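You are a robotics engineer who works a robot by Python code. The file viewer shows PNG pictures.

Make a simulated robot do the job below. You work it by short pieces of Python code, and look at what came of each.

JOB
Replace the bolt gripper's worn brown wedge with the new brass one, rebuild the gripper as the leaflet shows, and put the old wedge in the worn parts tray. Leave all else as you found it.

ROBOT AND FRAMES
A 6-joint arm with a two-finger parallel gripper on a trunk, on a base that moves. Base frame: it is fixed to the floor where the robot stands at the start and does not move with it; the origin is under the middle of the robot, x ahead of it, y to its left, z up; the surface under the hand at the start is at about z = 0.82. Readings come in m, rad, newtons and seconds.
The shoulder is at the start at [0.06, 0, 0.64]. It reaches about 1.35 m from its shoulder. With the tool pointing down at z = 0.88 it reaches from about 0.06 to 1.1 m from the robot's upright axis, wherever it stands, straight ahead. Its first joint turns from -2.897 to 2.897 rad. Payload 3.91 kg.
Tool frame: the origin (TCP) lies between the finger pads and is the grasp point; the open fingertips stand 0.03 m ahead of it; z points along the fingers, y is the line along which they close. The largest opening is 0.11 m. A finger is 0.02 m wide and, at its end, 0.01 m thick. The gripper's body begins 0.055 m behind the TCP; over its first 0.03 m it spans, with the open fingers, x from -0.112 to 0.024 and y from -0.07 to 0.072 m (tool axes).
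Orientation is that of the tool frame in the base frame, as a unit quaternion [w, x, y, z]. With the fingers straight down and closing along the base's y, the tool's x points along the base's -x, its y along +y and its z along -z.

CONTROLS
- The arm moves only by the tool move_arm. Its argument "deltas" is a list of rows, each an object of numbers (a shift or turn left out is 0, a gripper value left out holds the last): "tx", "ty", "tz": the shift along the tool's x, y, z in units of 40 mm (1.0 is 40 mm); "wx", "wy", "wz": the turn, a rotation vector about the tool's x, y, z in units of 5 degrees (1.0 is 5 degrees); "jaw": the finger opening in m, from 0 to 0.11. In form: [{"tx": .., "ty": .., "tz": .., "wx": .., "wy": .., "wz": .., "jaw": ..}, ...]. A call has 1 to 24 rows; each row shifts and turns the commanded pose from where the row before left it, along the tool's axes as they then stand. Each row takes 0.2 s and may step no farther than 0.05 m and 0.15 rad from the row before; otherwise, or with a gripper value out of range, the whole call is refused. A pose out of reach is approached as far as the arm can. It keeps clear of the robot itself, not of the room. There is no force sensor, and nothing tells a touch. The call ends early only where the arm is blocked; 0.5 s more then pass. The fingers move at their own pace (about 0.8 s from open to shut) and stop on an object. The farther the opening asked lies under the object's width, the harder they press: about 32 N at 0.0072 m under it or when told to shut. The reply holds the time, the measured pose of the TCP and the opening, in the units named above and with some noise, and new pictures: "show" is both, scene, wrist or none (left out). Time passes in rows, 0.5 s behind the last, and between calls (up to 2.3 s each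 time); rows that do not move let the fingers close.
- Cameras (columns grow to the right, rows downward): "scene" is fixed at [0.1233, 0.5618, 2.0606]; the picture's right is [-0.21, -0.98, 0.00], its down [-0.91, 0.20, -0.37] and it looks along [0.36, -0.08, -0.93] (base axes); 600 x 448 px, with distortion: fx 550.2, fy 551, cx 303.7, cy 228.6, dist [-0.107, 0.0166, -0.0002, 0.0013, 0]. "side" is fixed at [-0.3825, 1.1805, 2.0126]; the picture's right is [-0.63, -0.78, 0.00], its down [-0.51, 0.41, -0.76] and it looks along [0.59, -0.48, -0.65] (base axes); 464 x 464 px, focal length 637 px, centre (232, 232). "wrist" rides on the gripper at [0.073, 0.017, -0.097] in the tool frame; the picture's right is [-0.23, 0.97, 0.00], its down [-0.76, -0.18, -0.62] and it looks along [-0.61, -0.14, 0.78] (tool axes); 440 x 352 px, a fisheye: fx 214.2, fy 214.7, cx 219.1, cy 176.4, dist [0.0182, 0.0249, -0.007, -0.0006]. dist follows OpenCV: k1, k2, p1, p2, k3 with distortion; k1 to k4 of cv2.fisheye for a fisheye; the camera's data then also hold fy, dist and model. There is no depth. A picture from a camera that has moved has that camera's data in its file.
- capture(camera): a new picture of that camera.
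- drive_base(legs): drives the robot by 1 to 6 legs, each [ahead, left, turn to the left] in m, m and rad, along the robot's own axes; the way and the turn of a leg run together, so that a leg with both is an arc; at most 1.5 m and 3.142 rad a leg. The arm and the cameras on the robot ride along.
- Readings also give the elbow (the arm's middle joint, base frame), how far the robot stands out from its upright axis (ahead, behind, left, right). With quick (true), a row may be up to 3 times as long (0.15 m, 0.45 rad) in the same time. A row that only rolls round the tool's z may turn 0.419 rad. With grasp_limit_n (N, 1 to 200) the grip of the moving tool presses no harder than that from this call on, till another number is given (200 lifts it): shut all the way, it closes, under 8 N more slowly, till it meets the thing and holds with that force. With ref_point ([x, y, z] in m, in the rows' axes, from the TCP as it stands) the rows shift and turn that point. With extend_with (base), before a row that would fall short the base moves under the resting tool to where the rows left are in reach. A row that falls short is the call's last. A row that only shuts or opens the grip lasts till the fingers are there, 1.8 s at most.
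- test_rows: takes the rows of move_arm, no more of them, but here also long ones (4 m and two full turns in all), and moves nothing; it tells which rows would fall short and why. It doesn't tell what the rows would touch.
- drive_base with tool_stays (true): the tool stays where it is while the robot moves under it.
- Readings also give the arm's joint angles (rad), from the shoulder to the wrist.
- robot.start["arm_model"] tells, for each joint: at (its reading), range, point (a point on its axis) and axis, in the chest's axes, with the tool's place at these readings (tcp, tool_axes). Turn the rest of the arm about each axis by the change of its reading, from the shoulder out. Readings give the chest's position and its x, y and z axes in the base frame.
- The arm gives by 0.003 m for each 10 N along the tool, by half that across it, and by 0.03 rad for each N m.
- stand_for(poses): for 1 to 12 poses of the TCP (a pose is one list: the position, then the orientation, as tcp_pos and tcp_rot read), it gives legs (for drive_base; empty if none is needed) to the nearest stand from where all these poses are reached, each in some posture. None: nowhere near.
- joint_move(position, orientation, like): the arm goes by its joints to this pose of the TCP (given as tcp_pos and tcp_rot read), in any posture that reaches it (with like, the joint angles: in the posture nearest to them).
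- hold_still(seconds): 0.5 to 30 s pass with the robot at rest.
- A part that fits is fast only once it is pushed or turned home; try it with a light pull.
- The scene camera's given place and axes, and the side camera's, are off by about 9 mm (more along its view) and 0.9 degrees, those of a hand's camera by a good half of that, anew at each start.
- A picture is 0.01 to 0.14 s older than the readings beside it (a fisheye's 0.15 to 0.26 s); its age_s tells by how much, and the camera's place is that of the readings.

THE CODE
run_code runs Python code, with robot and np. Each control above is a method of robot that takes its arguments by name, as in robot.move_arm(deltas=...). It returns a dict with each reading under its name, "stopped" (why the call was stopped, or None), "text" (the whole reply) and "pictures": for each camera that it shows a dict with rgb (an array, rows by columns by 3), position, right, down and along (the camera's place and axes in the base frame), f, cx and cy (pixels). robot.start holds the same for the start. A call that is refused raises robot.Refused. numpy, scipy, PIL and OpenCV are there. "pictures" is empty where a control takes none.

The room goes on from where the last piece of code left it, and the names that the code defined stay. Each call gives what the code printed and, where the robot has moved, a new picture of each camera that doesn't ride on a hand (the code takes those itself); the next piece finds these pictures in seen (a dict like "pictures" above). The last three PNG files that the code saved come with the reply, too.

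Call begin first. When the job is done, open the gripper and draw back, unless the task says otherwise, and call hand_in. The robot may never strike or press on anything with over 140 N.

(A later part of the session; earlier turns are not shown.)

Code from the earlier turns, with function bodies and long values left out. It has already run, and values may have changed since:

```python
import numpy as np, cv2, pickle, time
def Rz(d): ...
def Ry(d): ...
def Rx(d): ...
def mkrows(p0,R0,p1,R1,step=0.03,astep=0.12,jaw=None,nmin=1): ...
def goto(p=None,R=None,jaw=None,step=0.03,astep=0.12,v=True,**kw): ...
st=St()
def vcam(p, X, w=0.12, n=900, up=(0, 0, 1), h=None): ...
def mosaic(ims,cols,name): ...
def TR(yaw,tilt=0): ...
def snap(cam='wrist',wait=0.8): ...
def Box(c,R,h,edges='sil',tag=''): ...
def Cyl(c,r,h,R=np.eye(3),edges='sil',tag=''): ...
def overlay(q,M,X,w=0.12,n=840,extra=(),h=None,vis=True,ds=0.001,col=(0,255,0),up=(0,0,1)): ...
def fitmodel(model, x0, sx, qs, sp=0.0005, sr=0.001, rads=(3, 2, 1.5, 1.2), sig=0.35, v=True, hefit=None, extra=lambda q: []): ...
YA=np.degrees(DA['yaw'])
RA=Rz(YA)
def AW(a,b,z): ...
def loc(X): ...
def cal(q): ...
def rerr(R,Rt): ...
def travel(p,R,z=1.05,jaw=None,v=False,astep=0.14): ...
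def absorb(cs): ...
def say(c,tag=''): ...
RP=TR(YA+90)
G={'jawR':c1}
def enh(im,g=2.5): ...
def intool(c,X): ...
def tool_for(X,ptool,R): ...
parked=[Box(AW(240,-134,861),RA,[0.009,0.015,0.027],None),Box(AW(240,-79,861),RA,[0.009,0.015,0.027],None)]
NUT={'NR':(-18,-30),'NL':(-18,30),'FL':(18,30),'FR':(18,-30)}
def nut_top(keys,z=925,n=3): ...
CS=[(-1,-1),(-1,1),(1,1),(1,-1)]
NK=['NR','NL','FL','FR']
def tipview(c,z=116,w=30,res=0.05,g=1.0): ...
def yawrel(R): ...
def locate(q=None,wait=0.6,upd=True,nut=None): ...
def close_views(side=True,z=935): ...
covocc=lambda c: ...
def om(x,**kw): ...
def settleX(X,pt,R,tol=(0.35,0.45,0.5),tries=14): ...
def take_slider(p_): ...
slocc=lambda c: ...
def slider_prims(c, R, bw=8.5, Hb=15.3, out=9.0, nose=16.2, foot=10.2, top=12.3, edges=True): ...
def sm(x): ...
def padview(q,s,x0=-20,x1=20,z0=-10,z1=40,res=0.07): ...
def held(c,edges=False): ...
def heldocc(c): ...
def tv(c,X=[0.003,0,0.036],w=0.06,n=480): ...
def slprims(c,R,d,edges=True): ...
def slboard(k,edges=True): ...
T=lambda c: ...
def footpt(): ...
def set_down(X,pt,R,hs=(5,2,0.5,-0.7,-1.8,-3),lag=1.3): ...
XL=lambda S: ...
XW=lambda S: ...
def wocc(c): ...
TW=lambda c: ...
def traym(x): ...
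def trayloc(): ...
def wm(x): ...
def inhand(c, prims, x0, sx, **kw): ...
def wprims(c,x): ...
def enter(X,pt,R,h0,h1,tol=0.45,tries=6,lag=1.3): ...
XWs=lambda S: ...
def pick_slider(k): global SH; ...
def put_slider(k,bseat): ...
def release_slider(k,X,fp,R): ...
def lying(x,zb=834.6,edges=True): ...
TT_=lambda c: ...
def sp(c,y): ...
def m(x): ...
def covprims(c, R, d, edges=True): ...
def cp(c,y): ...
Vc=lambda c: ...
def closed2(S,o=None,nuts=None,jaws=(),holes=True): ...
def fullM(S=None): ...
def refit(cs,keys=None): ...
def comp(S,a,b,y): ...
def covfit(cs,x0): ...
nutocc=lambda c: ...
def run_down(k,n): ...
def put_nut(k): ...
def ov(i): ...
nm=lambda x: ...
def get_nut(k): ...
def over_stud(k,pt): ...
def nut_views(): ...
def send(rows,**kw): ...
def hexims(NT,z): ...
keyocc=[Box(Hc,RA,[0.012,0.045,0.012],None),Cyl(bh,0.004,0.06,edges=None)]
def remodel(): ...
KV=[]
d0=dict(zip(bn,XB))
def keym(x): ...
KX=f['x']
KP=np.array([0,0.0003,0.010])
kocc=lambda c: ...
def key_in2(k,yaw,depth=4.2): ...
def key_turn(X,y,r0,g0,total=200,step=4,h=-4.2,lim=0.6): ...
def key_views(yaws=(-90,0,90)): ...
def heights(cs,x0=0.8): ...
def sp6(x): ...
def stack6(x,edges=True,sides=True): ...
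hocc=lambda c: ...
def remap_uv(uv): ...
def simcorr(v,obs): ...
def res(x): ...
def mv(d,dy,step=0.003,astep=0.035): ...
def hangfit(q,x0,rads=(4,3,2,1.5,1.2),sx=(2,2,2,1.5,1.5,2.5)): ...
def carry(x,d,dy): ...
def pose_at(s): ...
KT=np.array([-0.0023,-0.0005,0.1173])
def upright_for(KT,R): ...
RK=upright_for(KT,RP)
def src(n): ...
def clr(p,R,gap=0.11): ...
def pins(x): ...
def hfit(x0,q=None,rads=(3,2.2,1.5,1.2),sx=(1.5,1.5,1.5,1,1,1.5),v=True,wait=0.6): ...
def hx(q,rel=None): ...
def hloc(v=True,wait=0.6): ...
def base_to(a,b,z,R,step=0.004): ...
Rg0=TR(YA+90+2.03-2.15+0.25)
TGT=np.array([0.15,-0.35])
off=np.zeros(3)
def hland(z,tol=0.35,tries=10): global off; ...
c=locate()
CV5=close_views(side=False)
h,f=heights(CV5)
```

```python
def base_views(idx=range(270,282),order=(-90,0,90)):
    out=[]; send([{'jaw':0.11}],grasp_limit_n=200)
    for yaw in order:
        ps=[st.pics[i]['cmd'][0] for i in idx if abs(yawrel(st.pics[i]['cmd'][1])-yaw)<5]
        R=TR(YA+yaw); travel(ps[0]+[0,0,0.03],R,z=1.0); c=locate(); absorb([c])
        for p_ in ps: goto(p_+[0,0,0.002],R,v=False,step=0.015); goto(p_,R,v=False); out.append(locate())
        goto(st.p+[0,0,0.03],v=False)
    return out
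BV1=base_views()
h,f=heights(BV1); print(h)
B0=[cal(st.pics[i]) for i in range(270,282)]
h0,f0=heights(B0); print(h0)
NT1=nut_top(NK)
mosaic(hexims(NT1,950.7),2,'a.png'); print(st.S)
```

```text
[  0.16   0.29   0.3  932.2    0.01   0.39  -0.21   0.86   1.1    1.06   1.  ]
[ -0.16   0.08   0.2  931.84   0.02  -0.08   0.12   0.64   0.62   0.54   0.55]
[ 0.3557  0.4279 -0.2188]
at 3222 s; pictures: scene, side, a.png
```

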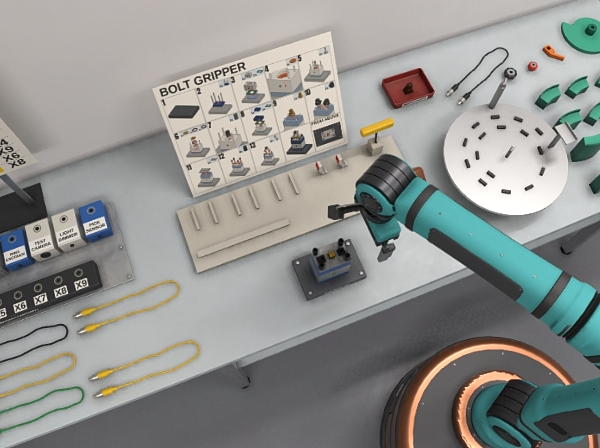

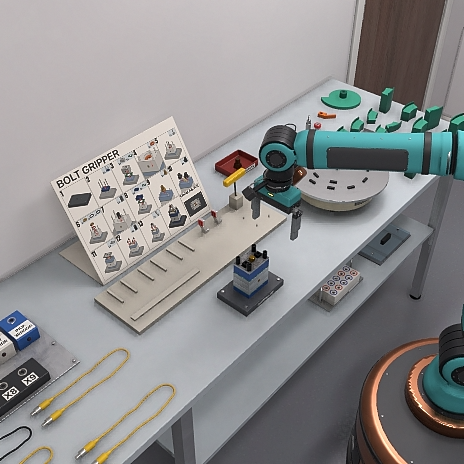

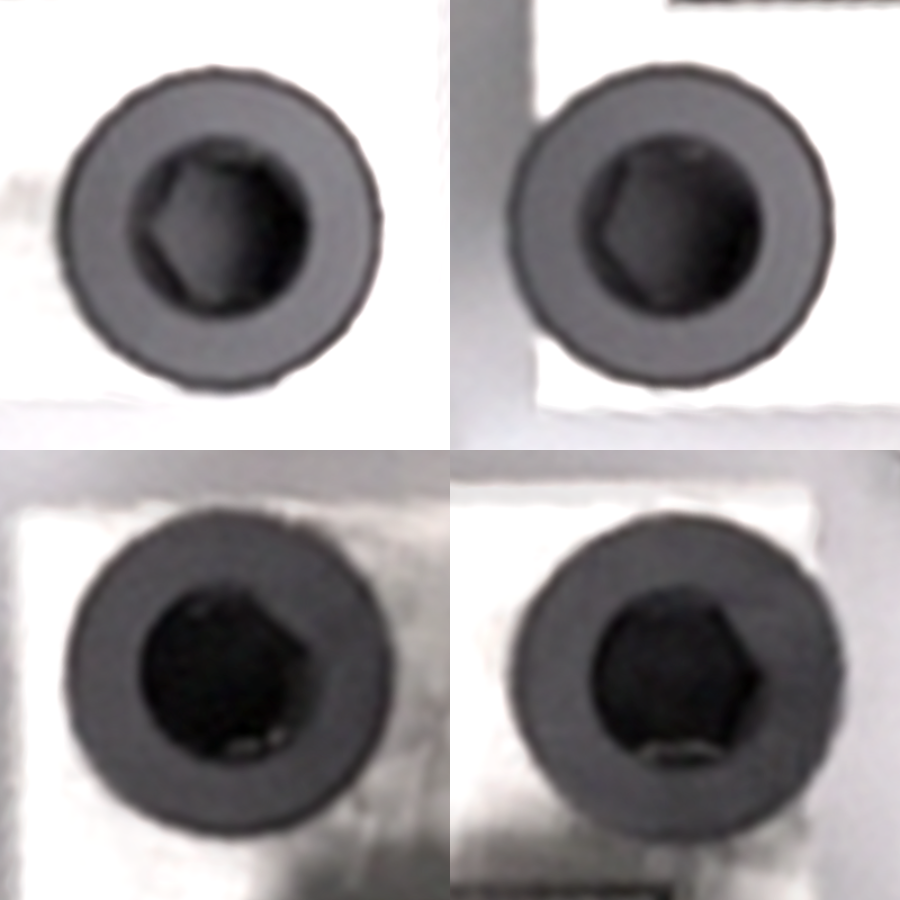

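```python
print(KX,len(KV),KP,KT,d0,yawrel(RK))
for q in KV: print(loc(q['cmd'][0]),round(yawrel(q['cmd'][1]),1),round(float(np.degrees(np.arccos(-q['cmd'][1][2,2]))),1),q['gap'])
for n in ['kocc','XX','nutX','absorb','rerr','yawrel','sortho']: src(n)
print(keyocc, st.extra)
for k in ('key','key2','key2_up'):
    q=G[k]; q=q[-1] if isinstance(q,list) else q; print(k,loc(q['tp']),loc(q['cmd'][0]),q['gap'])
for i in range(len(st.pics)):
    q=st.pics[i]; l=loc(q['cmd'][0])
    if i>G['key2']['id']-14 and i<G['key2_up']['id']+6: print(i,l,round(yawrel(q['cmd'][1]),1),round(q['gap']*1000,1))
```

```text
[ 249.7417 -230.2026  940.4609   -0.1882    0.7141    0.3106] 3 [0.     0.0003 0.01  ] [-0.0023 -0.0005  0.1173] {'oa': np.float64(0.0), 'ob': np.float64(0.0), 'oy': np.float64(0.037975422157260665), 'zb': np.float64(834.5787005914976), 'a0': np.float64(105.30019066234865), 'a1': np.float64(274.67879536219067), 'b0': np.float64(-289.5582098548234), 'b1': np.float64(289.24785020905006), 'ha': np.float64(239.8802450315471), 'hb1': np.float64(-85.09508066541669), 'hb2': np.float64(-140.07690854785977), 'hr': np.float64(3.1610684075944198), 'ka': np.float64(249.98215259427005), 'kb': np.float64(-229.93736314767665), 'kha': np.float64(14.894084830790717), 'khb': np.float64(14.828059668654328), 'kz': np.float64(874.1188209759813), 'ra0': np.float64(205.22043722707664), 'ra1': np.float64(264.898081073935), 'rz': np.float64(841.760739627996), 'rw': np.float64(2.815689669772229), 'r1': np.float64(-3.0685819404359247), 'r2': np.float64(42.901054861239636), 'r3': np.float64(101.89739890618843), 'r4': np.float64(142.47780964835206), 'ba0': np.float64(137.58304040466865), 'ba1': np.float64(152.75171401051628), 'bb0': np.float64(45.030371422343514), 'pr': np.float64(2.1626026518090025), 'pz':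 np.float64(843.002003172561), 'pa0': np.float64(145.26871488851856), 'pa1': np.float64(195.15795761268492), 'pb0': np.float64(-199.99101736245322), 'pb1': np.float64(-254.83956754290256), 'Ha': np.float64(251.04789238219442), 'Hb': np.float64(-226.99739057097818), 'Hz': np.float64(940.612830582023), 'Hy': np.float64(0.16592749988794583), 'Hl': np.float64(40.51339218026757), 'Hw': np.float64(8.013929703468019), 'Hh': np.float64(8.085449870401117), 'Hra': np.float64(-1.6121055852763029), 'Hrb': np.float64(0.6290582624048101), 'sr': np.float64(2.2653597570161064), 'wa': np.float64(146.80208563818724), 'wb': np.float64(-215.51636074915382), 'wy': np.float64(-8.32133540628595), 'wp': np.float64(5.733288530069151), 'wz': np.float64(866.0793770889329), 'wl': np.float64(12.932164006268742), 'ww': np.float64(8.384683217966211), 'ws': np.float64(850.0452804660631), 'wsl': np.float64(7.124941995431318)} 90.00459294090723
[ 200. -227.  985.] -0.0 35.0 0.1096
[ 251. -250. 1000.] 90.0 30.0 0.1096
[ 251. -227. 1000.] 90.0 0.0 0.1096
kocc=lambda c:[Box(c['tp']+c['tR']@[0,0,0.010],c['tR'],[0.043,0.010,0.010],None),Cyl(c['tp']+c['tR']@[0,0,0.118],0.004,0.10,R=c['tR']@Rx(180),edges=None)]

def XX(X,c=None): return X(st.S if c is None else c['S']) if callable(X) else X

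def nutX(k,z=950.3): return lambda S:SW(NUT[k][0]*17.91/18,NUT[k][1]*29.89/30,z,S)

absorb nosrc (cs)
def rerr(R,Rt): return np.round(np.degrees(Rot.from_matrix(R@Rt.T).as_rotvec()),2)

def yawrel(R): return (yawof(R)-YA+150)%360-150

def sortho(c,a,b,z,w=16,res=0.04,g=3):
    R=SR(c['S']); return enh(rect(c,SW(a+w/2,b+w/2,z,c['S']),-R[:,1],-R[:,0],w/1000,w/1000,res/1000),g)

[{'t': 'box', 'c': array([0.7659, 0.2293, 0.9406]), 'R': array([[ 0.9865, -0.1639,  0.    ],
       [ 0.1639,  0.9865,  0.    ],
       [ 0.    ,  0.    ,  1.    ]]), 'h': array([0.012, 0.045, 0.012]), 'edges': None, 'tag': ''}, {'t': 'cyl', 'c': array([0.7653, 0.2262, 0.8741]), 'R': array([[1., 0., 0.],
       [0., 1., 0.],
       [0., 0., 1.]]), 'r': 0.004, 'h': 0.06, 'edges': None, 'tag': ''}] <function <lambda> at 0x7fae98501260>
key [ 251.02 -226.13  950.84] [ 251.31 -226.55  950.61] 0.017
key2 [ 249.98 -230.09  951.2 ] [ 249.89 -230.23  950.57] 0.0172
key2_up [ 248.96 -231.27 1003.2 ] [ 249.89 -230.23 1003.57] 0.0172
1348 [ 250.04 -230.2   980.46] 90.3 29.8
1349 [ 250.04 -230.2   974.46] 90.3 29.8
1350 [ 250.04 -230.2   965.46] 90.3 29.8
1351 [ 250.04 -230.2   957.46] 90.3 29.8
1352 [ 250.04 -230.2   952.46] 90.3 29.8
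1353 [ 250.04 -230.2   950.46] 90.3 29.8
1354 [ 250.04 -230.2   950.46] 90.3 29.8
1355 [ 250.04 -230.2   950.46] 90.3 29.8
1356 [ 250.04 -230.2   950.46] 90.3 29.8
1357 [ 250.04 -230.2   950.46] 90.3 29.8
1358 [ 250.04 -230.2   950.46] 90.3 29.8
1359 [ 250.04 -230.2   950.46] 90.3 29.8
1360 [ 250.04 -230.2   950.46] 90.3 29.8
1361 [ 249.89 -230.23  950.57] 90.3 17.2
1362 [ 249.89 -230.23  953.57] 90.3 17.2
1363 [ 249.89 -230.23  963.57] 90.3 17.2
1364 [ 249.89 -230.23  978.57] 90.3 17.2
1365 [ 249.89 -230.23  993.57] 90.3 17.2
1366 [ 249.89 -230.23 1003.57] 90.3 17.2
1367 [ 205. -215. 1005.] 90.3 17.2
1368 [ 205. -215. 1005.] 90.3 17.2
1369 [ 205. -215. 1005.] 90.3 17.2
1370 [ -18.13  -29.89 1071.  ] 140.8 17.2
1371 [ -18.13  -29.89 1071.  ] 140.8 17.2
at 3222 s; pictures: none, as the robot has not moved
```

```python
def kloc(q=None):
    q=q or cal(snap(wait=0.6)); M=st.M; f=fitmodel(lambda x:M,np.zeros(0),np.zeros(0),[q],v=False,rads=(3,2.2,1.5,1.2),extra=st.extra); c=f['cams'][0]; c['S']=st.S.copy(); c['fit']=(f['n'],round(float(f['mad']),2)); return c
KV=[]
travel(AW(200,-227,1020),TR(YA,0),z=1.02,jaw=0.11); c=locate(); absorb([c])
goto(AW(200,-227,985),TR(YA,35),v=False); KV.append(locate())
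goto(AW(200,-227,1020),TR(YA,0),v=False)
travel(AW(251,-250,1020),RP,z=1.02); goto(AW(251,-250,1000),TR(YA+90,30),v=False); KV.append(locate())
goto(AW(251,-227,1000),RP,v=False); KV.append(locate())
MB=closed2(st.S)+st.BM+list(parked)
f=fitmodel(lambda x:keym(x)+MB,np.r_[251,-227,940.6,0,0,0],np.array([3,3,1,2,2,3.]),KV,rads=(5,3.5,2.5,1.5,1.2)); print(f['x'].round(2))
mosaic([overlay(q,keym(f['x']),AW(250,-228,915),w=0.13,n=600) for q in f['cams']],3,'a.png')
```

```text
n 2263 mad px 0.13
[ 252.89 -225.    940.41   -3.28    2.01    0.27]
at 3238 s; pictures: scene, side, a.png
```

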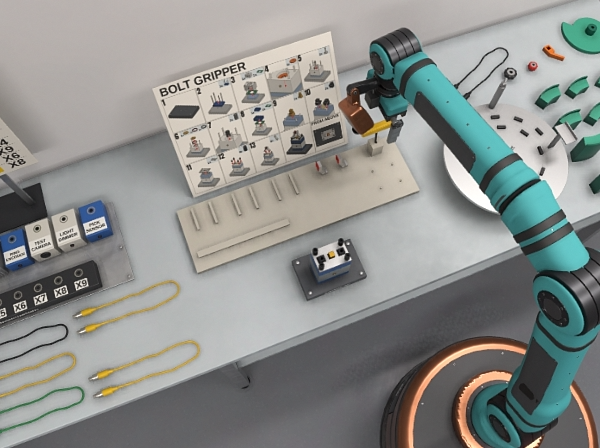

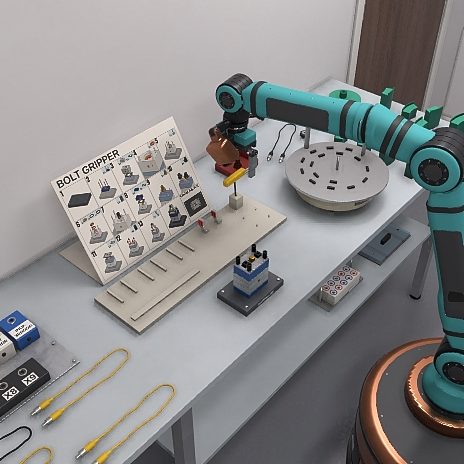

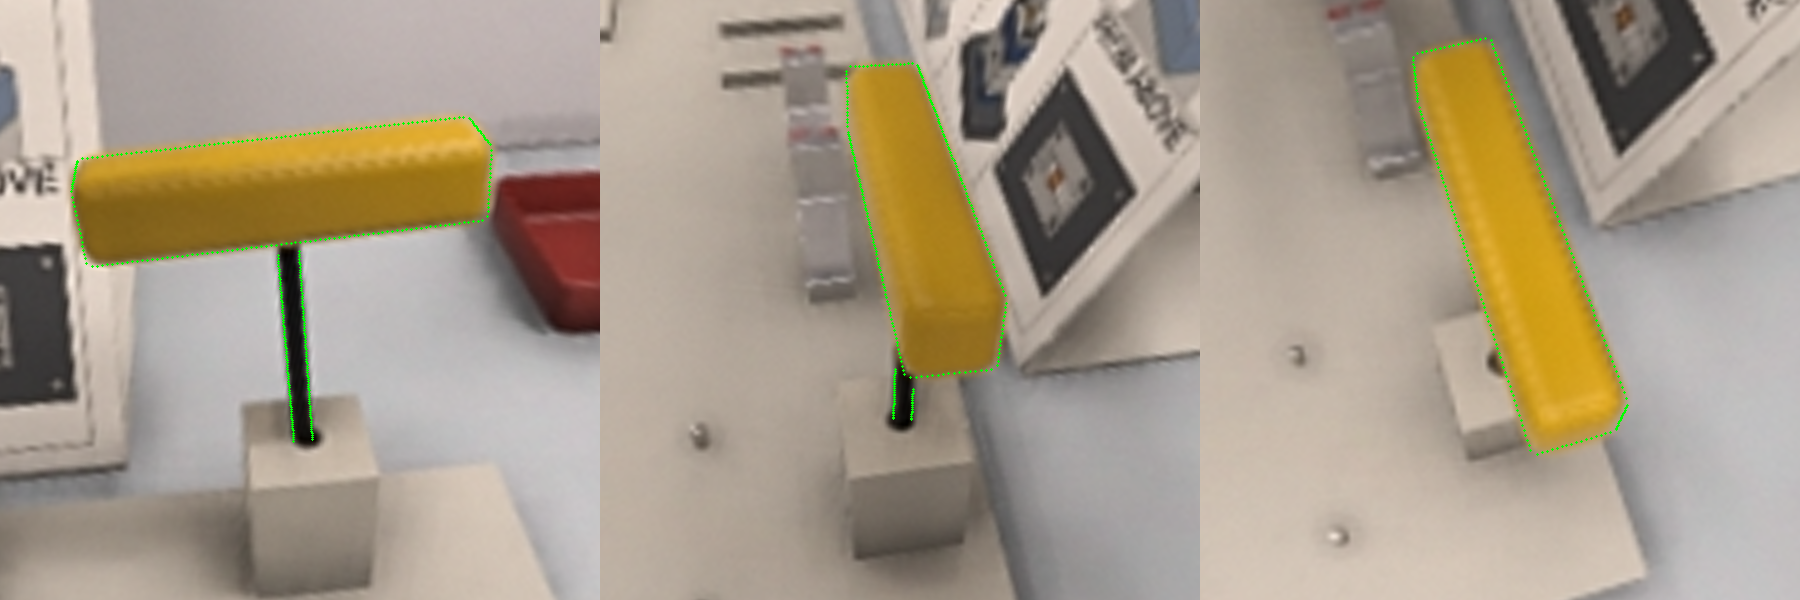

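```python
KX=f['x'].copy()
Rk=RA@Rx(KX[3])@Ry(KX[4])@Rz(KX[5]); RK=Rk@RA.T@RP; HC=AW(*KX[:3])
P=tool_for(HC,KP,RK)
goto(P+Rk[:,2]*0.045,RK,jaw=0.03,v=False); send([{'jaw':0.03}]); c=locate(); say(c); absorb([c])
for h in (30,20,10,4):
    goto(P+Rk[:,2]*h/1000,RK,v=False,step=0.008); c=locate(); print(h,(intool(c,HC)*1000).round(2),np.round(RA.T@rerr(c['tR'],RK),2))
c=settleX(HC,KP,RK,tol=(0.3,0.3,0.5))
print((intool(c,HC)*1000).round(2))
mosaic([cv2.resize(c['rgb'],(880,704))],1,'a.png')
```

```text
tcp [ 255.75 -223.34  997.36] cmd [ 255.12 -221.86  995.28] rot [-0.27 -0.12 -0.32] yaw 89.94 gap 29.3 (331, 0.1)
30 [-0.4  -0.46 40.53] [ 0.23 -0.34  0.25]
20 [ 0.44 -0.58 29.58] [ 0.28 -0.33  0.22]
10 [ 0.29 -0.18 19.04] [ 0.25 -0.34  0.2 ]
4 [ 0.28 -0.88 13.16] [ 0.15 -0.3   0.2 ]
settle(3) [0.14 0.02 0.17] rot [ 0.14 -0.33  0.2 ] S [ 0.36  0.43 -0.22]
[ 0.01  0.43 10.17]
at 3249 s; pictures: scene, side, a.png
```

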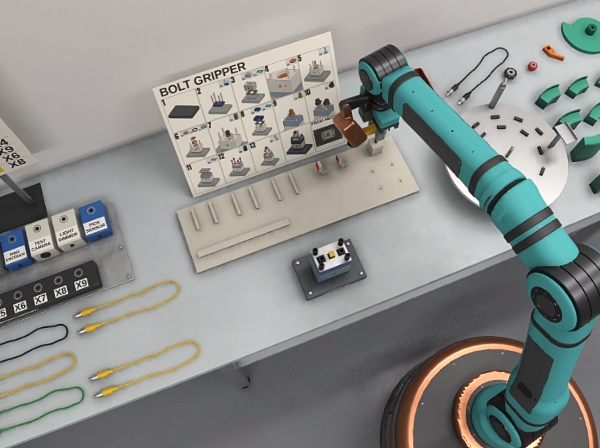

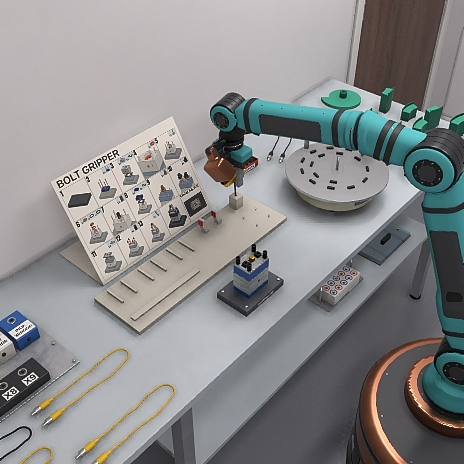

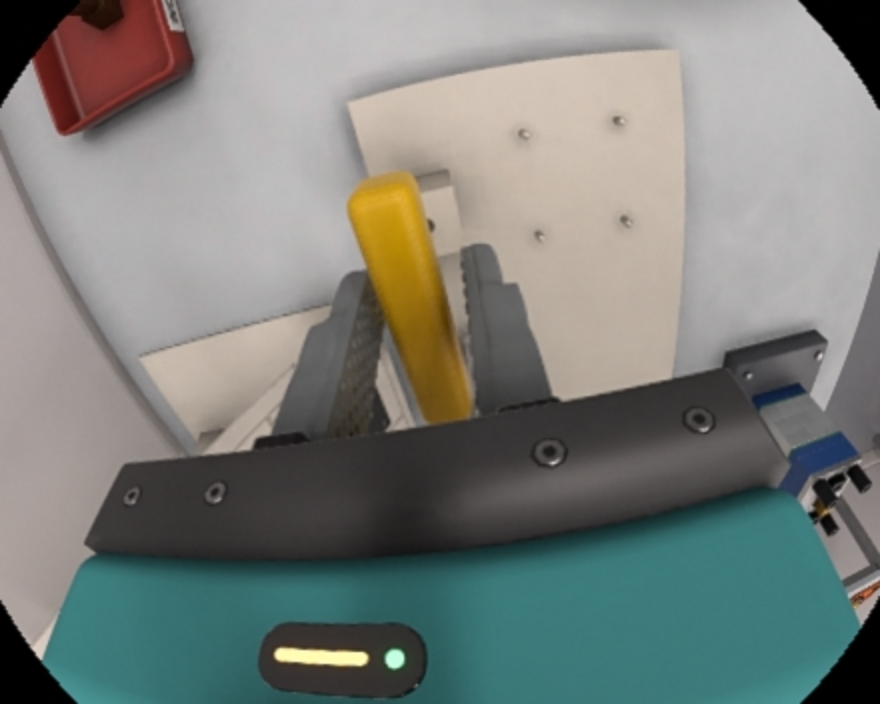

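```python
send([{'jaw':0.021}]); send([{'jaw':0.0}],grasp_limit_n=200)
st.keyin=False; st.extra=kocc; remodel(); c=locate(); say(c); G['key3']=c
KT=np.array([0,0.0003,0.1173])
tip0=st.p+st.R@KT; print('tip',loc(tip0))
XH=AW(250,-230,0); XH[2]=tip0[2]
goto(tool_for(XH,KT,RP)+[0,0,0.001],RP,v=False,step=0.002,astep=0.03); c=locate(); say(c)
P0=st.p.copy()
for h in (3,12,25,38,52):
    goto(P0+[0,0,h/1000],RP,v=False,step=0.006); c=locate(); say(c)
    if (c['tp']-st.p)[2]<-0.003: break
G['key3_up']=c
mosaic([cv2.resize(tipview(q),(600,600)) for q in (G['key2_up'],c)],2,'a.png')
```

```text
tcp [ 252.95 -225.21  950.28] cmd [ 253.59 -224.42  950.45] rot [ 0.11 -0.24  0.19] yaw 90.44 gap 17.4 (332, 0.07)
tip [ 249.19 -231.13  833.42]
 tcp [ 250.01 -230.54  951.35] cmd [ 250.3  -230.    951.72] rot [ 0.22  0.17 -0.04] yaw 89.96 gap 17.4 (240, 0.12)
 tcp [ 249.76 -230.4   954.05] cmd [ 250.3  -230.    954.72] rot [ 0.25  0.13 -0.06] yaw 89.94 gap 17.4 (242, 0.09)
 tcp [ 250.19 -230.15  963.78] cmd [ 250.3  -230.    963.72] rot [ 0.19  0.19 -0.04] yaw 89.96 gap 17.4 (260, 0.12)
 tcp [ 250.33 -231.52  975.72] cmd [ 250.3  -230.    976.72] rot [ 0.29  0.07 -0.1 ] yaw 89.90 gap 16.5 (279, 0.11)
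 tcp [ 250.63 -230.62  988.71] cmd [ 250.3  -230.    989.72] rot [ 0.2   0.15 -0.04] yaw 89.96 gap 16.5 (296, 0.12)
 tcp [ 250.11 -230.19 1002.89] cmd [ 250.3  -230.   1003.72] rot [ 0.22  0.12 -0.09] yaw 89.91 gap 16.5 (312, 0.12)
at 3260 s; pictures: scene, side, a.png
```

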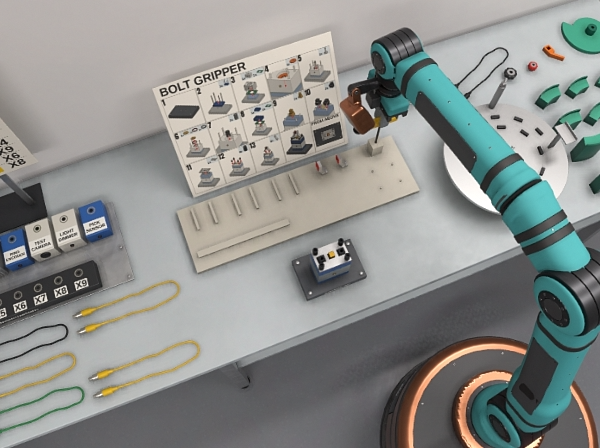

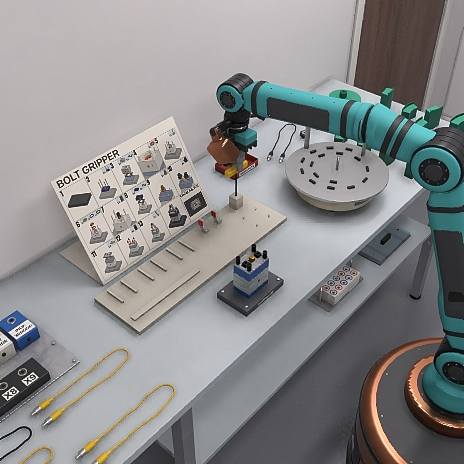

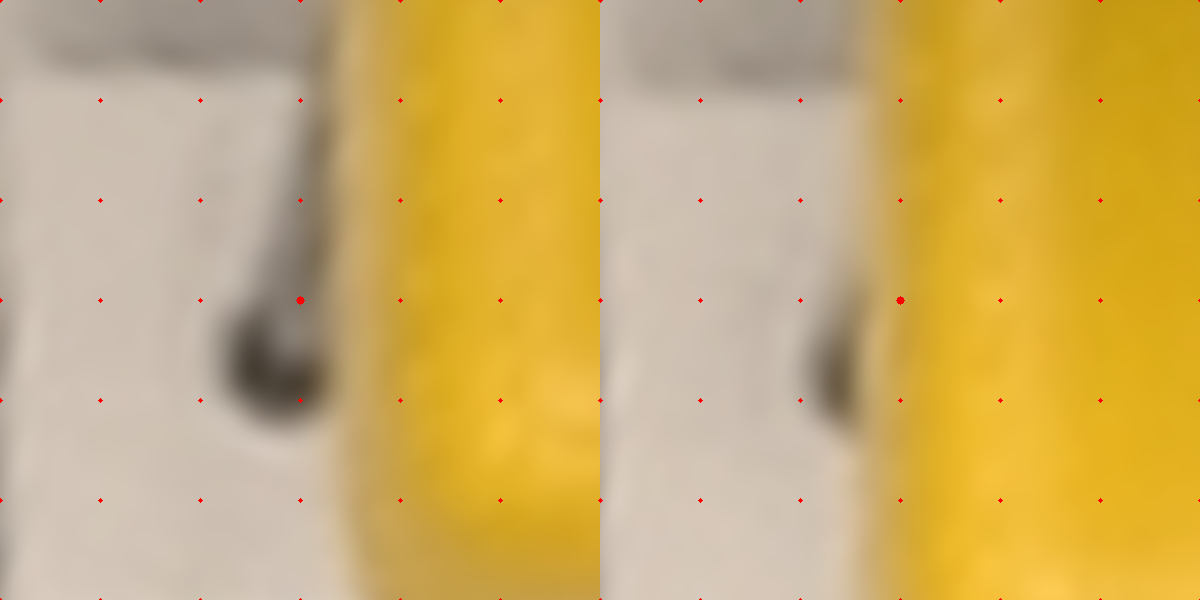

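```python
qs=[G['key2_up'],G['key3']]+[cal(q) for q in st.pics[-4:]]
mosaic([cv2.resize(q['rgb'][50:230,120:300],(600,600),interpolation=cv2.INTER_CUBIC) for q in qs],3,'a.png')
def kin(c,x):
    R=c['tR']@Rx(x[3])@Ry(x[4])@Rz(x[5]); p=c['tp']+c['tR']@(np.array(x[:3])/1000)
    return [Box(p,R,np.array([d0['Hl'],d0['Hw'],d0['Hh']])/1000,'sil','handle'),Cyl(p+R[:,2]*0.008,d0['sr']/1000,0.099,R,'sil','shaft')]
for q in qs:
    f=inhand(q,kin,np.array([0,0.3,10,0,0,0.]),np.array([.5,.5,.5,2,2,2])); print(f['x'].round(2),f['n'],round(f['mad'],2),q['gap'])
```

```text
[-0.38  0.52  9.72 -0.01  1.04  0.25] 78 0.16 0.0172
[-0.22  0.43  9.85 -0.78  2.83  0.85] 61 0.12 0.0174
[-0.54  0.42  9.84 -0.94  3.18  1.08] 57 0.21 0.0174
[ 0.03  1.04 10.24  0.7   0.85 -1.63] 49 0.17 0.0165
[ 0.06  0.56 10.12 -0.48 -1.13 -0.7 ] 54 0.1 0.0165
[ 0.08  0.6  10.1  -0.31  0.01 -1.05] 52 0.14 0.0165
at 3260 s; pictures: a.png
```

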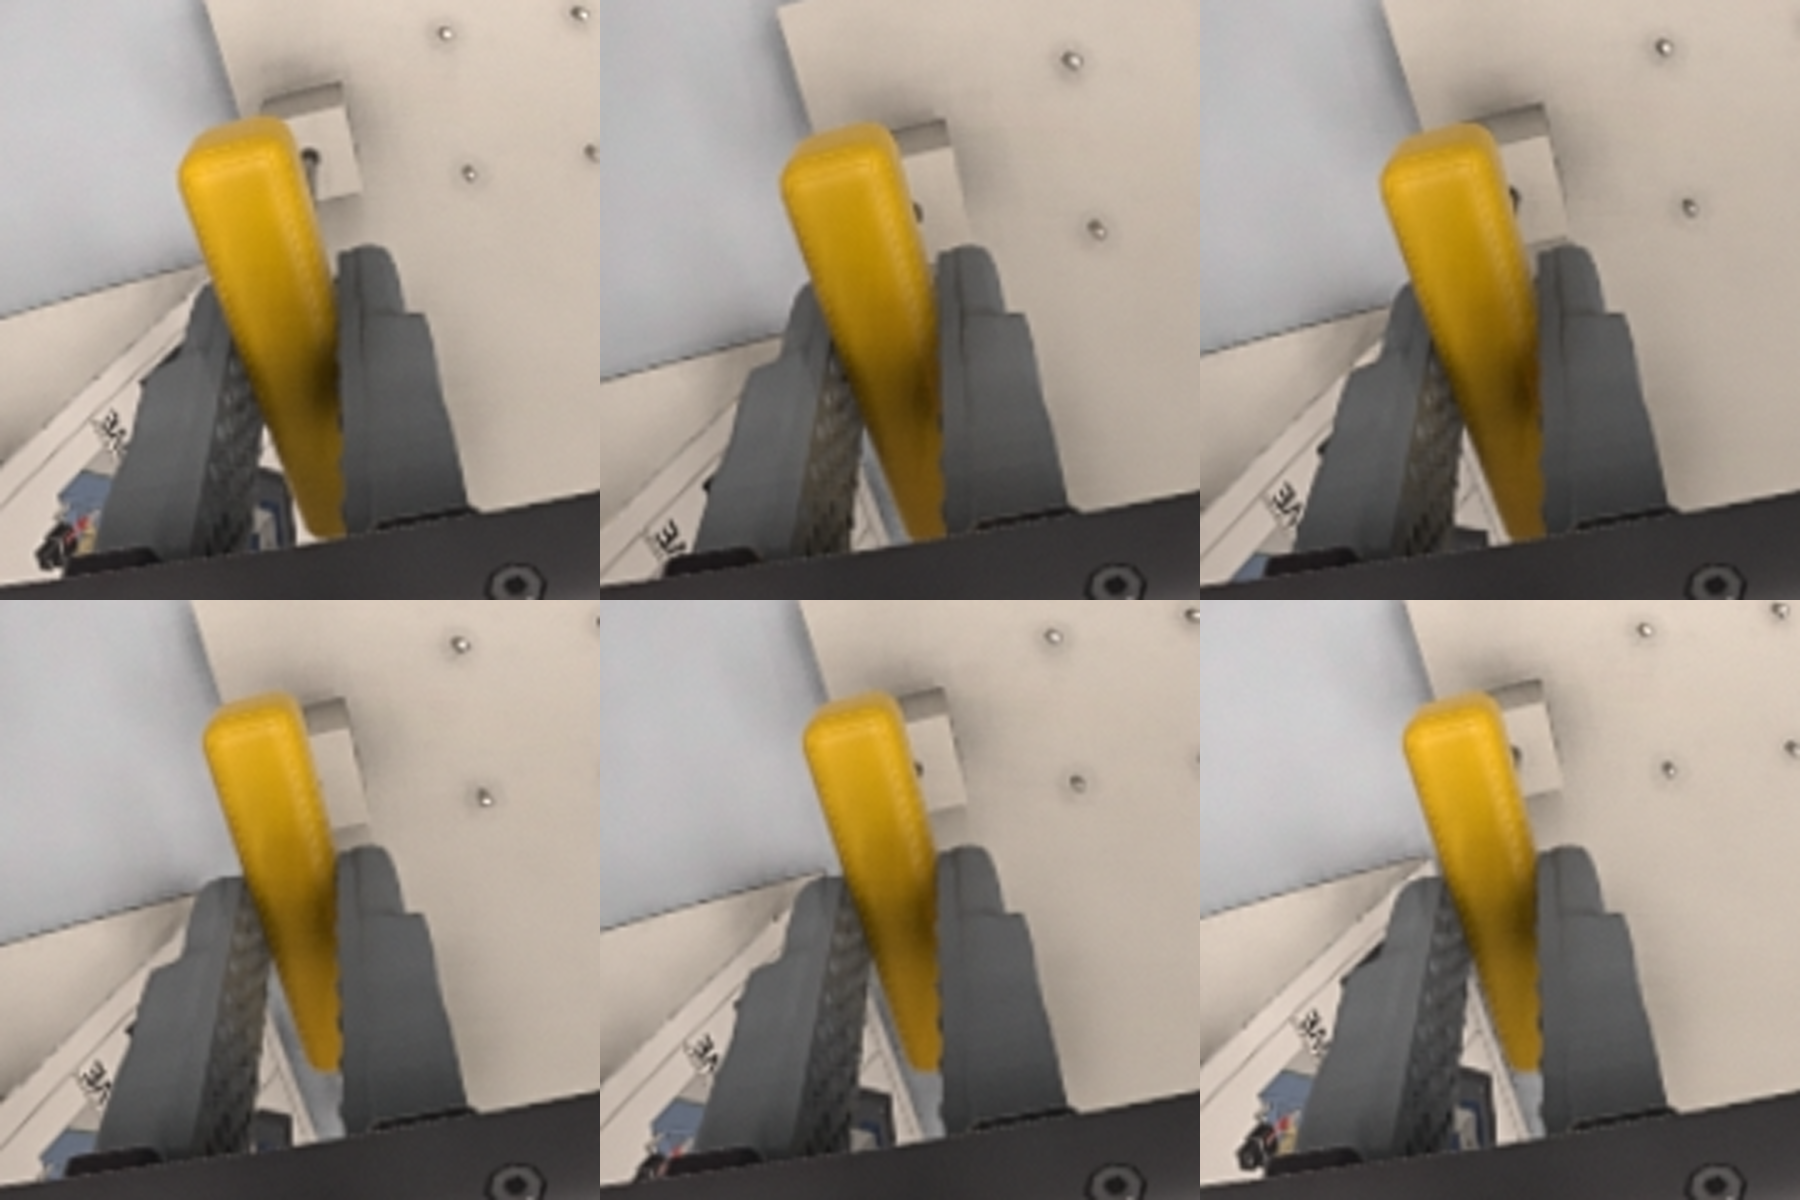

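```python
for q in qs[2:]:
    for z0 in (10,16,20,24):
        f=fitmodel(lambda x:kin(q,x),np.array([0,0.3,z0,0,0,0.]),np.array([2,1,3,2,2,2.]),[q],sp=1e-6,sr=1e-6,v=False,rads=(5,4,3,2,1.5,1.2)); print(z0,f['x'].round(2),f['n'],round(f['mad'],2),q['gap'])
    print()
q=qs[-1]; x=f['x']
mosaic([overlay(q,kin(q,x),q['tp']+q['tR']@[0,0,0.03],w=0.11,n=800,up=-q['tR'][:,2])],1,'a.png')
cs_=robot.capture(camera='side')['pictures']['side']; cs2_=robot.capture(camera='scene')['pictures']['scene']
mosaic([enh(vcam(q_,AW(250,-230,930),w=0.22,n=700)['rgb'],1.0) for q_ in (cs_,cs2_)],2,'b.png')
```

```text
10 [-0.98  0.85  8.03  0.12  1.91  0.58] 59 0.18 0.0174
16 [-1.08  0.09 11.04 -1.15  4.52  1.5 ] 68 0.17 0.0174
20 [-1.35 -0.11 11.94 -1.78  4.55  1.53] 72 0.19 0.0174
24 [-1.42 -0.51 13.46 -1.86  4.84  1.82] 73 0.23 0.0174

10 [-0.19  1.74 11.81 -0.12  0.24  1.51] 40 0.15 0.0165
16 [ 0.24  0.45 20.01  2.28 -1.82  3.46] 52 0.24 0.0165
20 [-0.18  0.08 22.22  1.27 -1.97  3.39] 54 0.25 0.0165
24 [-0.41 -0.12 24.01  0.65 -1.95  3.38] 53 0.25 0.0165

10 [-0.17  1.56 11.47 -0.11 -0.43  1.92] 43 0.22 0.0165
16 [ 0.11  1.18 21.12  2.33 -1.84  1.97] 58 0.18 0.0165
20 [-0.22  0.81 22.99  1.68 -1.46  2.04] 58 0.18 0.0165
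24 [-0.61  0.48 25.08  0.81 -1.47  1.99] 61 0.18 0.0165

10 [ 0.33  1.27  9.32 -2.04 -0.51  2.17] 33 0.17 0.0165
16 [ 0.28  0.54 20.23  2.29 -1.7   3.25] 51 0.2 0.0165
20 [-0.8   0.95 25.98  0.54 -2.    0.66] 65 0.18 0.0165
24 [-0.95  0.73 27.08  0.08 -1.09  0.89] 75 0.16 0.0165
at 3260 s; pictures: a.png, b.png
```

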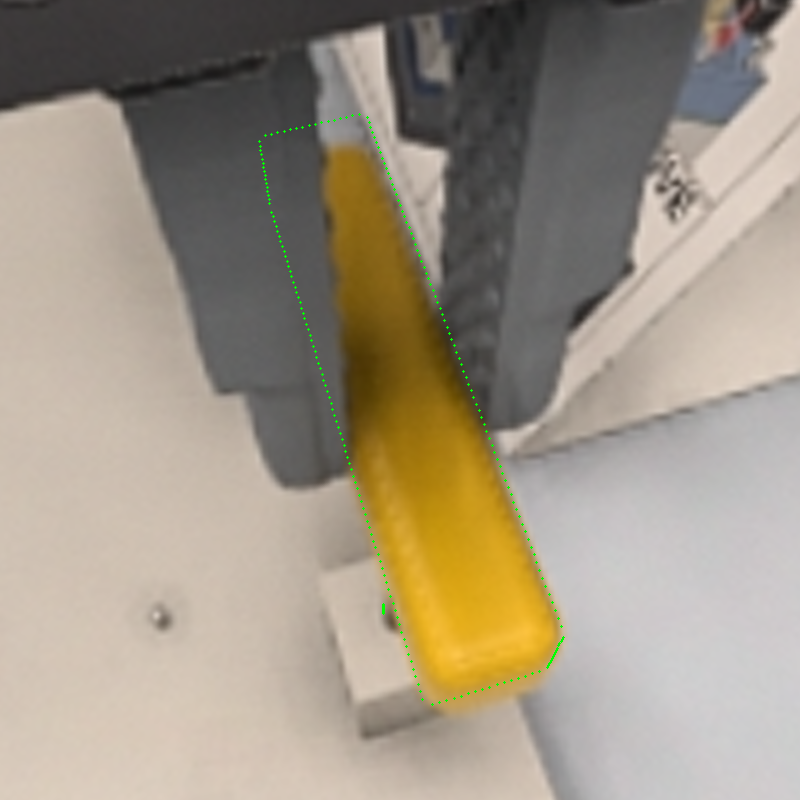

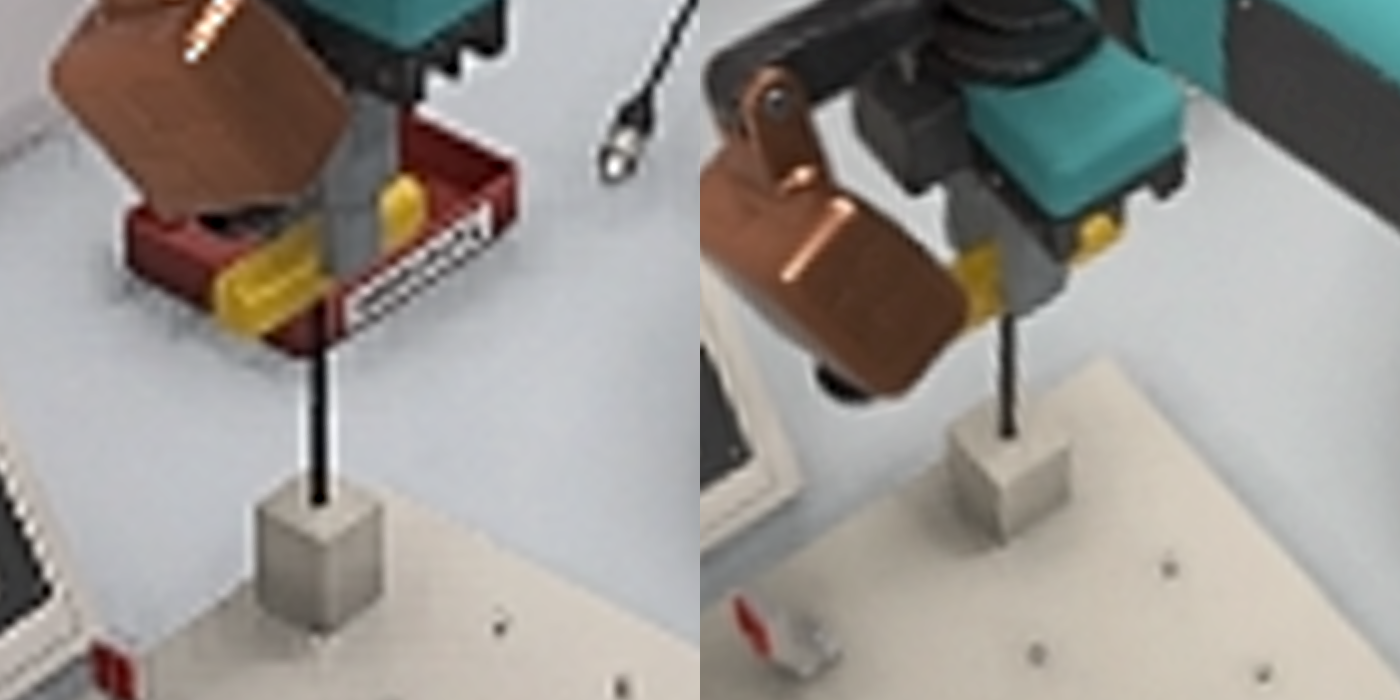

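```python
q=qs[-1]
for z0 in (28,31,34):
    f=fitmodel(lambda x:kin(q,x),np.array([0,0.5,z0,0,0,0.]),np.array([2,1,3,2,2,2.]),[q],sp=1e-6,sr=1e-6,v=False,rads=(4,3,2,1.5,1.2)); print(z0,f['x'].round(2),f['n'],round(f['mad'],2),q['gap'])
print(mkrows(st.p,st.R,st.p+[0,0,0.01],st.R,step=0.006))
for z in (990,980,975,972,970,968):
    goto(AW(250.3,-230,z),RP,v=False,step=0.004); c=locate(); say(c)
    if (c['tp']-st.p)[2]>0.001: break
```

```text
28 [-1.13  0.55 28.01 -0.08 -0.79  0.95] 78 0.13 0.0165
31 [-1.22  0.32 29.09 -0.25 -0.55  1.06] 82 0.13 0.0165
34 [-1.32 -0.33 32.38 -1.3   2.17  1.8 ] 74 0.22 0.0165
[{'tx': 6.806714083640629e-17, 'ty': 2.385961416602951e-17, 'tz': -0.12499999999999827, 'wx': 0.0, 'wy': 0.0, 'wz': 0.0}, {'tx': 6.806714083640629e-17, 'ty': 2.385961416602951e-17, 'tz': -0.12499999999999827, 'wx': 0.0, 'wy': 0.0, 'wz': 0.0}]
 tcp [ 250.59 -230.02  989.53] cmd [ 250.3 -230.   990. ] rot [ 0.13  0.11 -0.09] yaw 89.91 gap 16.5 (295, 0.11)
 tcp [ 250.78 -231.04  980.18] cmd [ 250.3 -230.   980. ] rot [ 0.18  0.14 -0.1 ] yaw 89.90 gap 16.5 (279, 0.12)
 tcp [ 250.41 -230.5   974.4 ] cmd [ 250.3 -230.   975. ] rot [ 0.19  0.12 -0.03] yaw 89.97 gap 16.5 (278, 0.13)
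 tcp [ 250.06 -230.34  972.12] cmd [ 250.3 -230.   972. ] rot [ 0.24  0.17 -0.07] yaw 89.93 gap 16.5 (263, 0.1)
 tcp [ 250.35 -230.44  972.15] cmd [ 250.3 -230.   970. ] rot [ 0.26  0.29 -0.07] yaw 89.93 gap 16.5 (270, 0.12)
at 3267 s; pictures: scene, side
```

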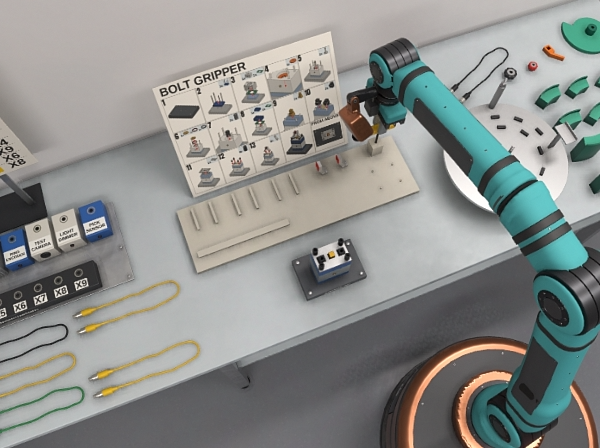

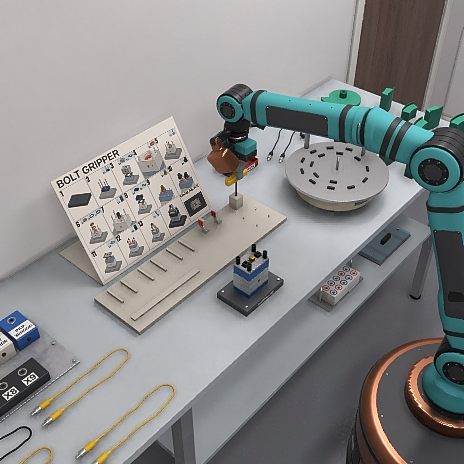

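```python
goto(st.p+[0,0,0.0015],v=False); send([{'jaw':0.021}]); send([{'jaw':0.035}])
st.keyin=True; st.extra=lambda c:[]; remodel()
goto(st.p+[0,0,0.04],v=False)
def key_fit():
    KV=[]
    travel(AW(200,-227,1020),TR(YA,0),z=1.02,jaw=0.11); c=locate(); absorb([c])
    goto(AW(200,-227,985),TR(YA,35),v=False); KV.append(locate())
    goto(AW(200,-227,1020),TR(YA,0),v=False)
    travel(AW(251,-250,1020),RP,z=1.02); goto(AW(251,-250,1000),TR(YA+90,30),v=False); KV.append(locate())
    goto(AW(251,-227,1000),RP,v=False); KV.append(locate())
    MB=closed2(st.S)+st.BM+list(parked)
    f=fitmodel(lambda x:keym(x)+MB,np.r_[250.5,-229,940.6,0,0,0],np.array([3,3,1,2,2,3.]),KV,rads=(6,5,3.5,2.5,1.5,1.2)); print(f['x'].round(2))
    mosaic([overlay(q,keym(f['x']),AW(250,-228,915),w=0.13,n=500) for q in f['cams']],3,'a.png'); return f['x'].copy()
def key_approach(KX):
    Rk=RA@Rx(KX[3])@Ry(KX[4])@Rz(KX[5]); RK=Rk@RA.T@RP; HC=AW(*KX[:3]); P=tool_for(HC,KP,RK)
    goto(P+Rk[:,2]*0.045,RK,jaw=0.03,v=False); send([{'jaw':0.03}]); c=locate(); absorb([c])
    for h in (30,20,10,4):
        goto(P+Rk[:,2]*h/1000,RK,v=False,step=0.008); c=locate()
    c=settleX(HC,KP,RK,tol=(0.3,0.3,0.5)); print((intool(c,HC)*1000).round(2)); return c
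KX=key_fit(); c=key_approach(KX)
```

```text
n 2232 mad px 0.13
[ 249.52 -229.01  940.44   -0.24    0.79   -0.04]
settle(1) [-0.06 -0.01 -0.34] rot [ 0.15 -0.08 -0.08] S [ 0.36  0.43 -0.22]
[-0.01  0.24  9.66]
at 3294 s; pictures: scene, side, a.png
```

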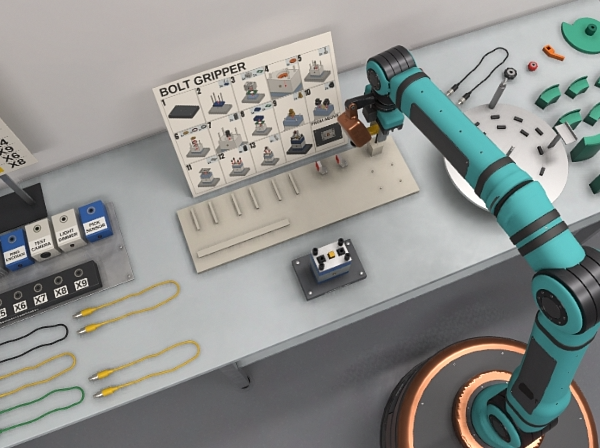

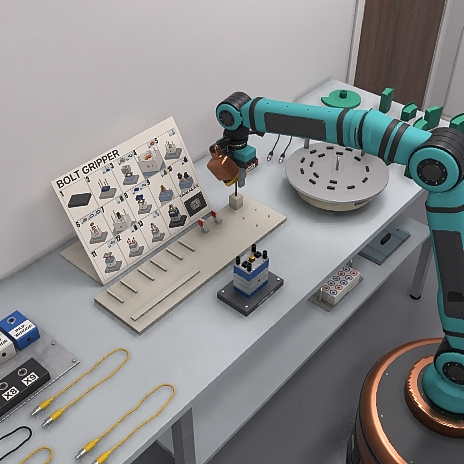

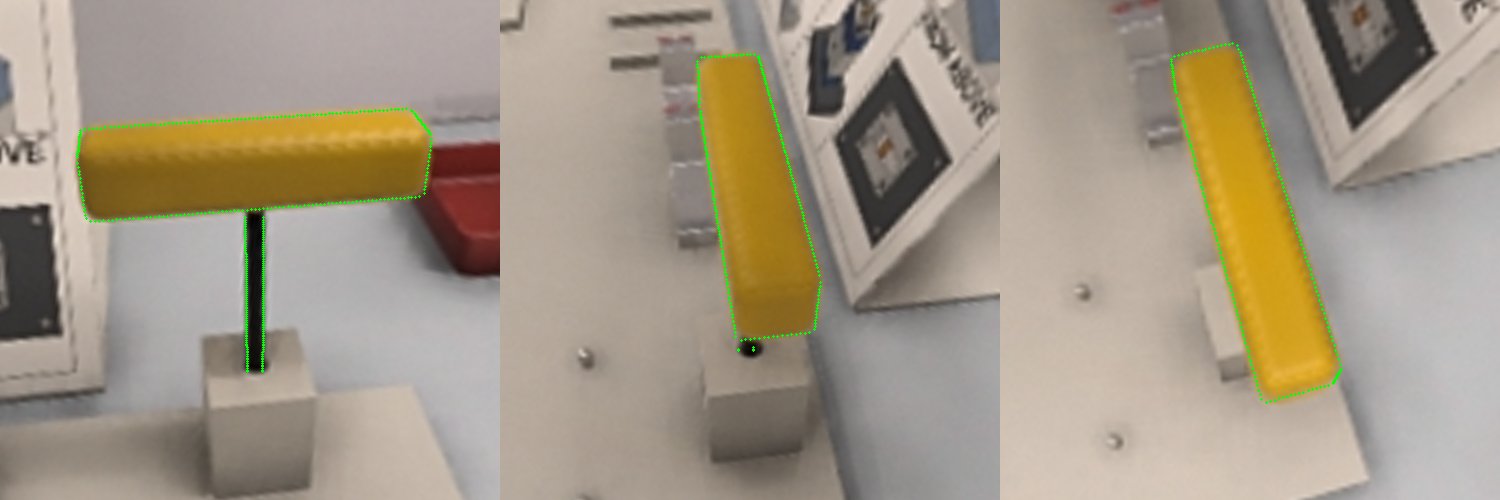

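```python
send([{'jaw':0.0}],grasp_limit_n=200)
st.keyin=False; st.extra=kocc; remodel(); c=locate(); say(c); G['key3']=c
def kz(c):
    f=fitmodel(lambda x:kin(c,x),np.array([0,0.3,10,0,0,0.]),np.array([.5,.5,1,2,2,2.]),[c],sp=1e-6,sr=1e-6,v=False,rads=(3,2,1.5,1.2)); return f['x'].round(2),f['n']
def hdiff(c,ref):
    m=lambda q:((q['rgb'][...,0].astype(int)-q['rgb'][...,2])>70)[50:230,120:300]
    a,b=m(c),m(ref); return int((a^b).sum()),int(b.sum())
KT=np.array([0,0.0003,0.1170])
tip0=st.p+st.R@KT; print('tip',loc(tip0))
XH=AW(250,-230,0); XH[2]=tip0[2]
goto(tool_for(XH,KT,RP)+[0,0,0.002],RP,v=False,step=0.002,astep=0.03); c=locate(); say(c)
P0=st.p.copy()
for h in (3,12,25,32,5,25,32,10,32):
    goto(P0+[0,0,h/1000],RP,v=False,step=0.006); c=locate(); print(h,loc(c['tp']),c['gap'],hdiff(c,G['key3']))
```

```text
tcp [ 249.76 -228.8   950.34] cmd [ 249.93 -228.98  950.3 ] rot [ 0.1  -0.02 -0.08] yaw 89.89 gap 17.2 (238, 0.1)
tip [ 248.02 -229.46  833.31]
 tcp [ 250.01 -230.96  952.09] cmd [ 250.3  -230.    952.31] rot [ 0.14  0.17 -0.01] yaw 89.99 gap 17.2 (243, 0.12)
3 [ 249.96 -230.64  955.45] 0.0172 (84, 3185)
12 [ 249.63 -229.29  964.05] 0.0172 (153, 3185)
25 [ 250.54 -230.61  975.94] 0.0172 (157, 3185)
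32 [ 250.3  -230.57  983.24] 0.0172 (220, 3185)
5 [ 248.96 -230.77  956.72] 0.0171 (47, 3185)
25 [ 249.42 -231.09  976.7 ] 0.0171 (77, 3185)
32 [ 249.41 -229.8   984.07] 0.0171 (90, 3185)
10 [ 249.9  -230.96  961.62] 0.0171 (61, 3185)
32 [ 249.73 -231.51  983.28] 0.0171 (264, 3185)
at 3311 s; pictures: scene, side
```

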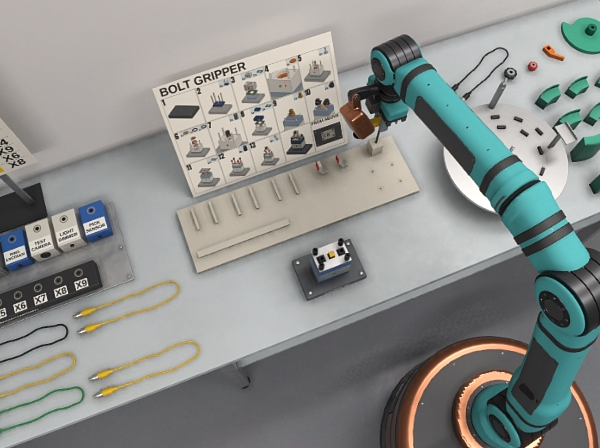

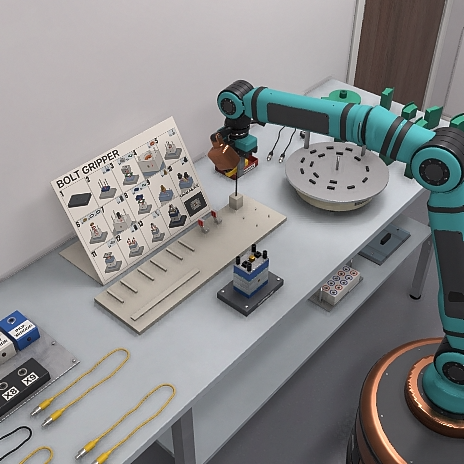

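```python
goto(P0+[0,0,0.052],RP,v=False,step=0.006); c=locate(); print(loc(c['tp']),c['gap'],hdiff(c,G['key3'])); G['key3_up']=c
goto(AW(205,-215,1005),RP,v=False,step=0.015); tv3=[locate() for i in range(3)]
old=[cal(st.pics[i]) for i in (1367,1368,1369)]
av=lambda qs:np.mean([tipview(q,w=20,res=0.03).astype(float) for q in qs],0).astype(np.uint8)
mosaic([av(old),av(tv3)],2,'a.png')
```

```text
[ 250.5  -230.86 1003.66] 0.0171 (91, 3185)
at 3316 s; pictures: scene, side, a.png
```

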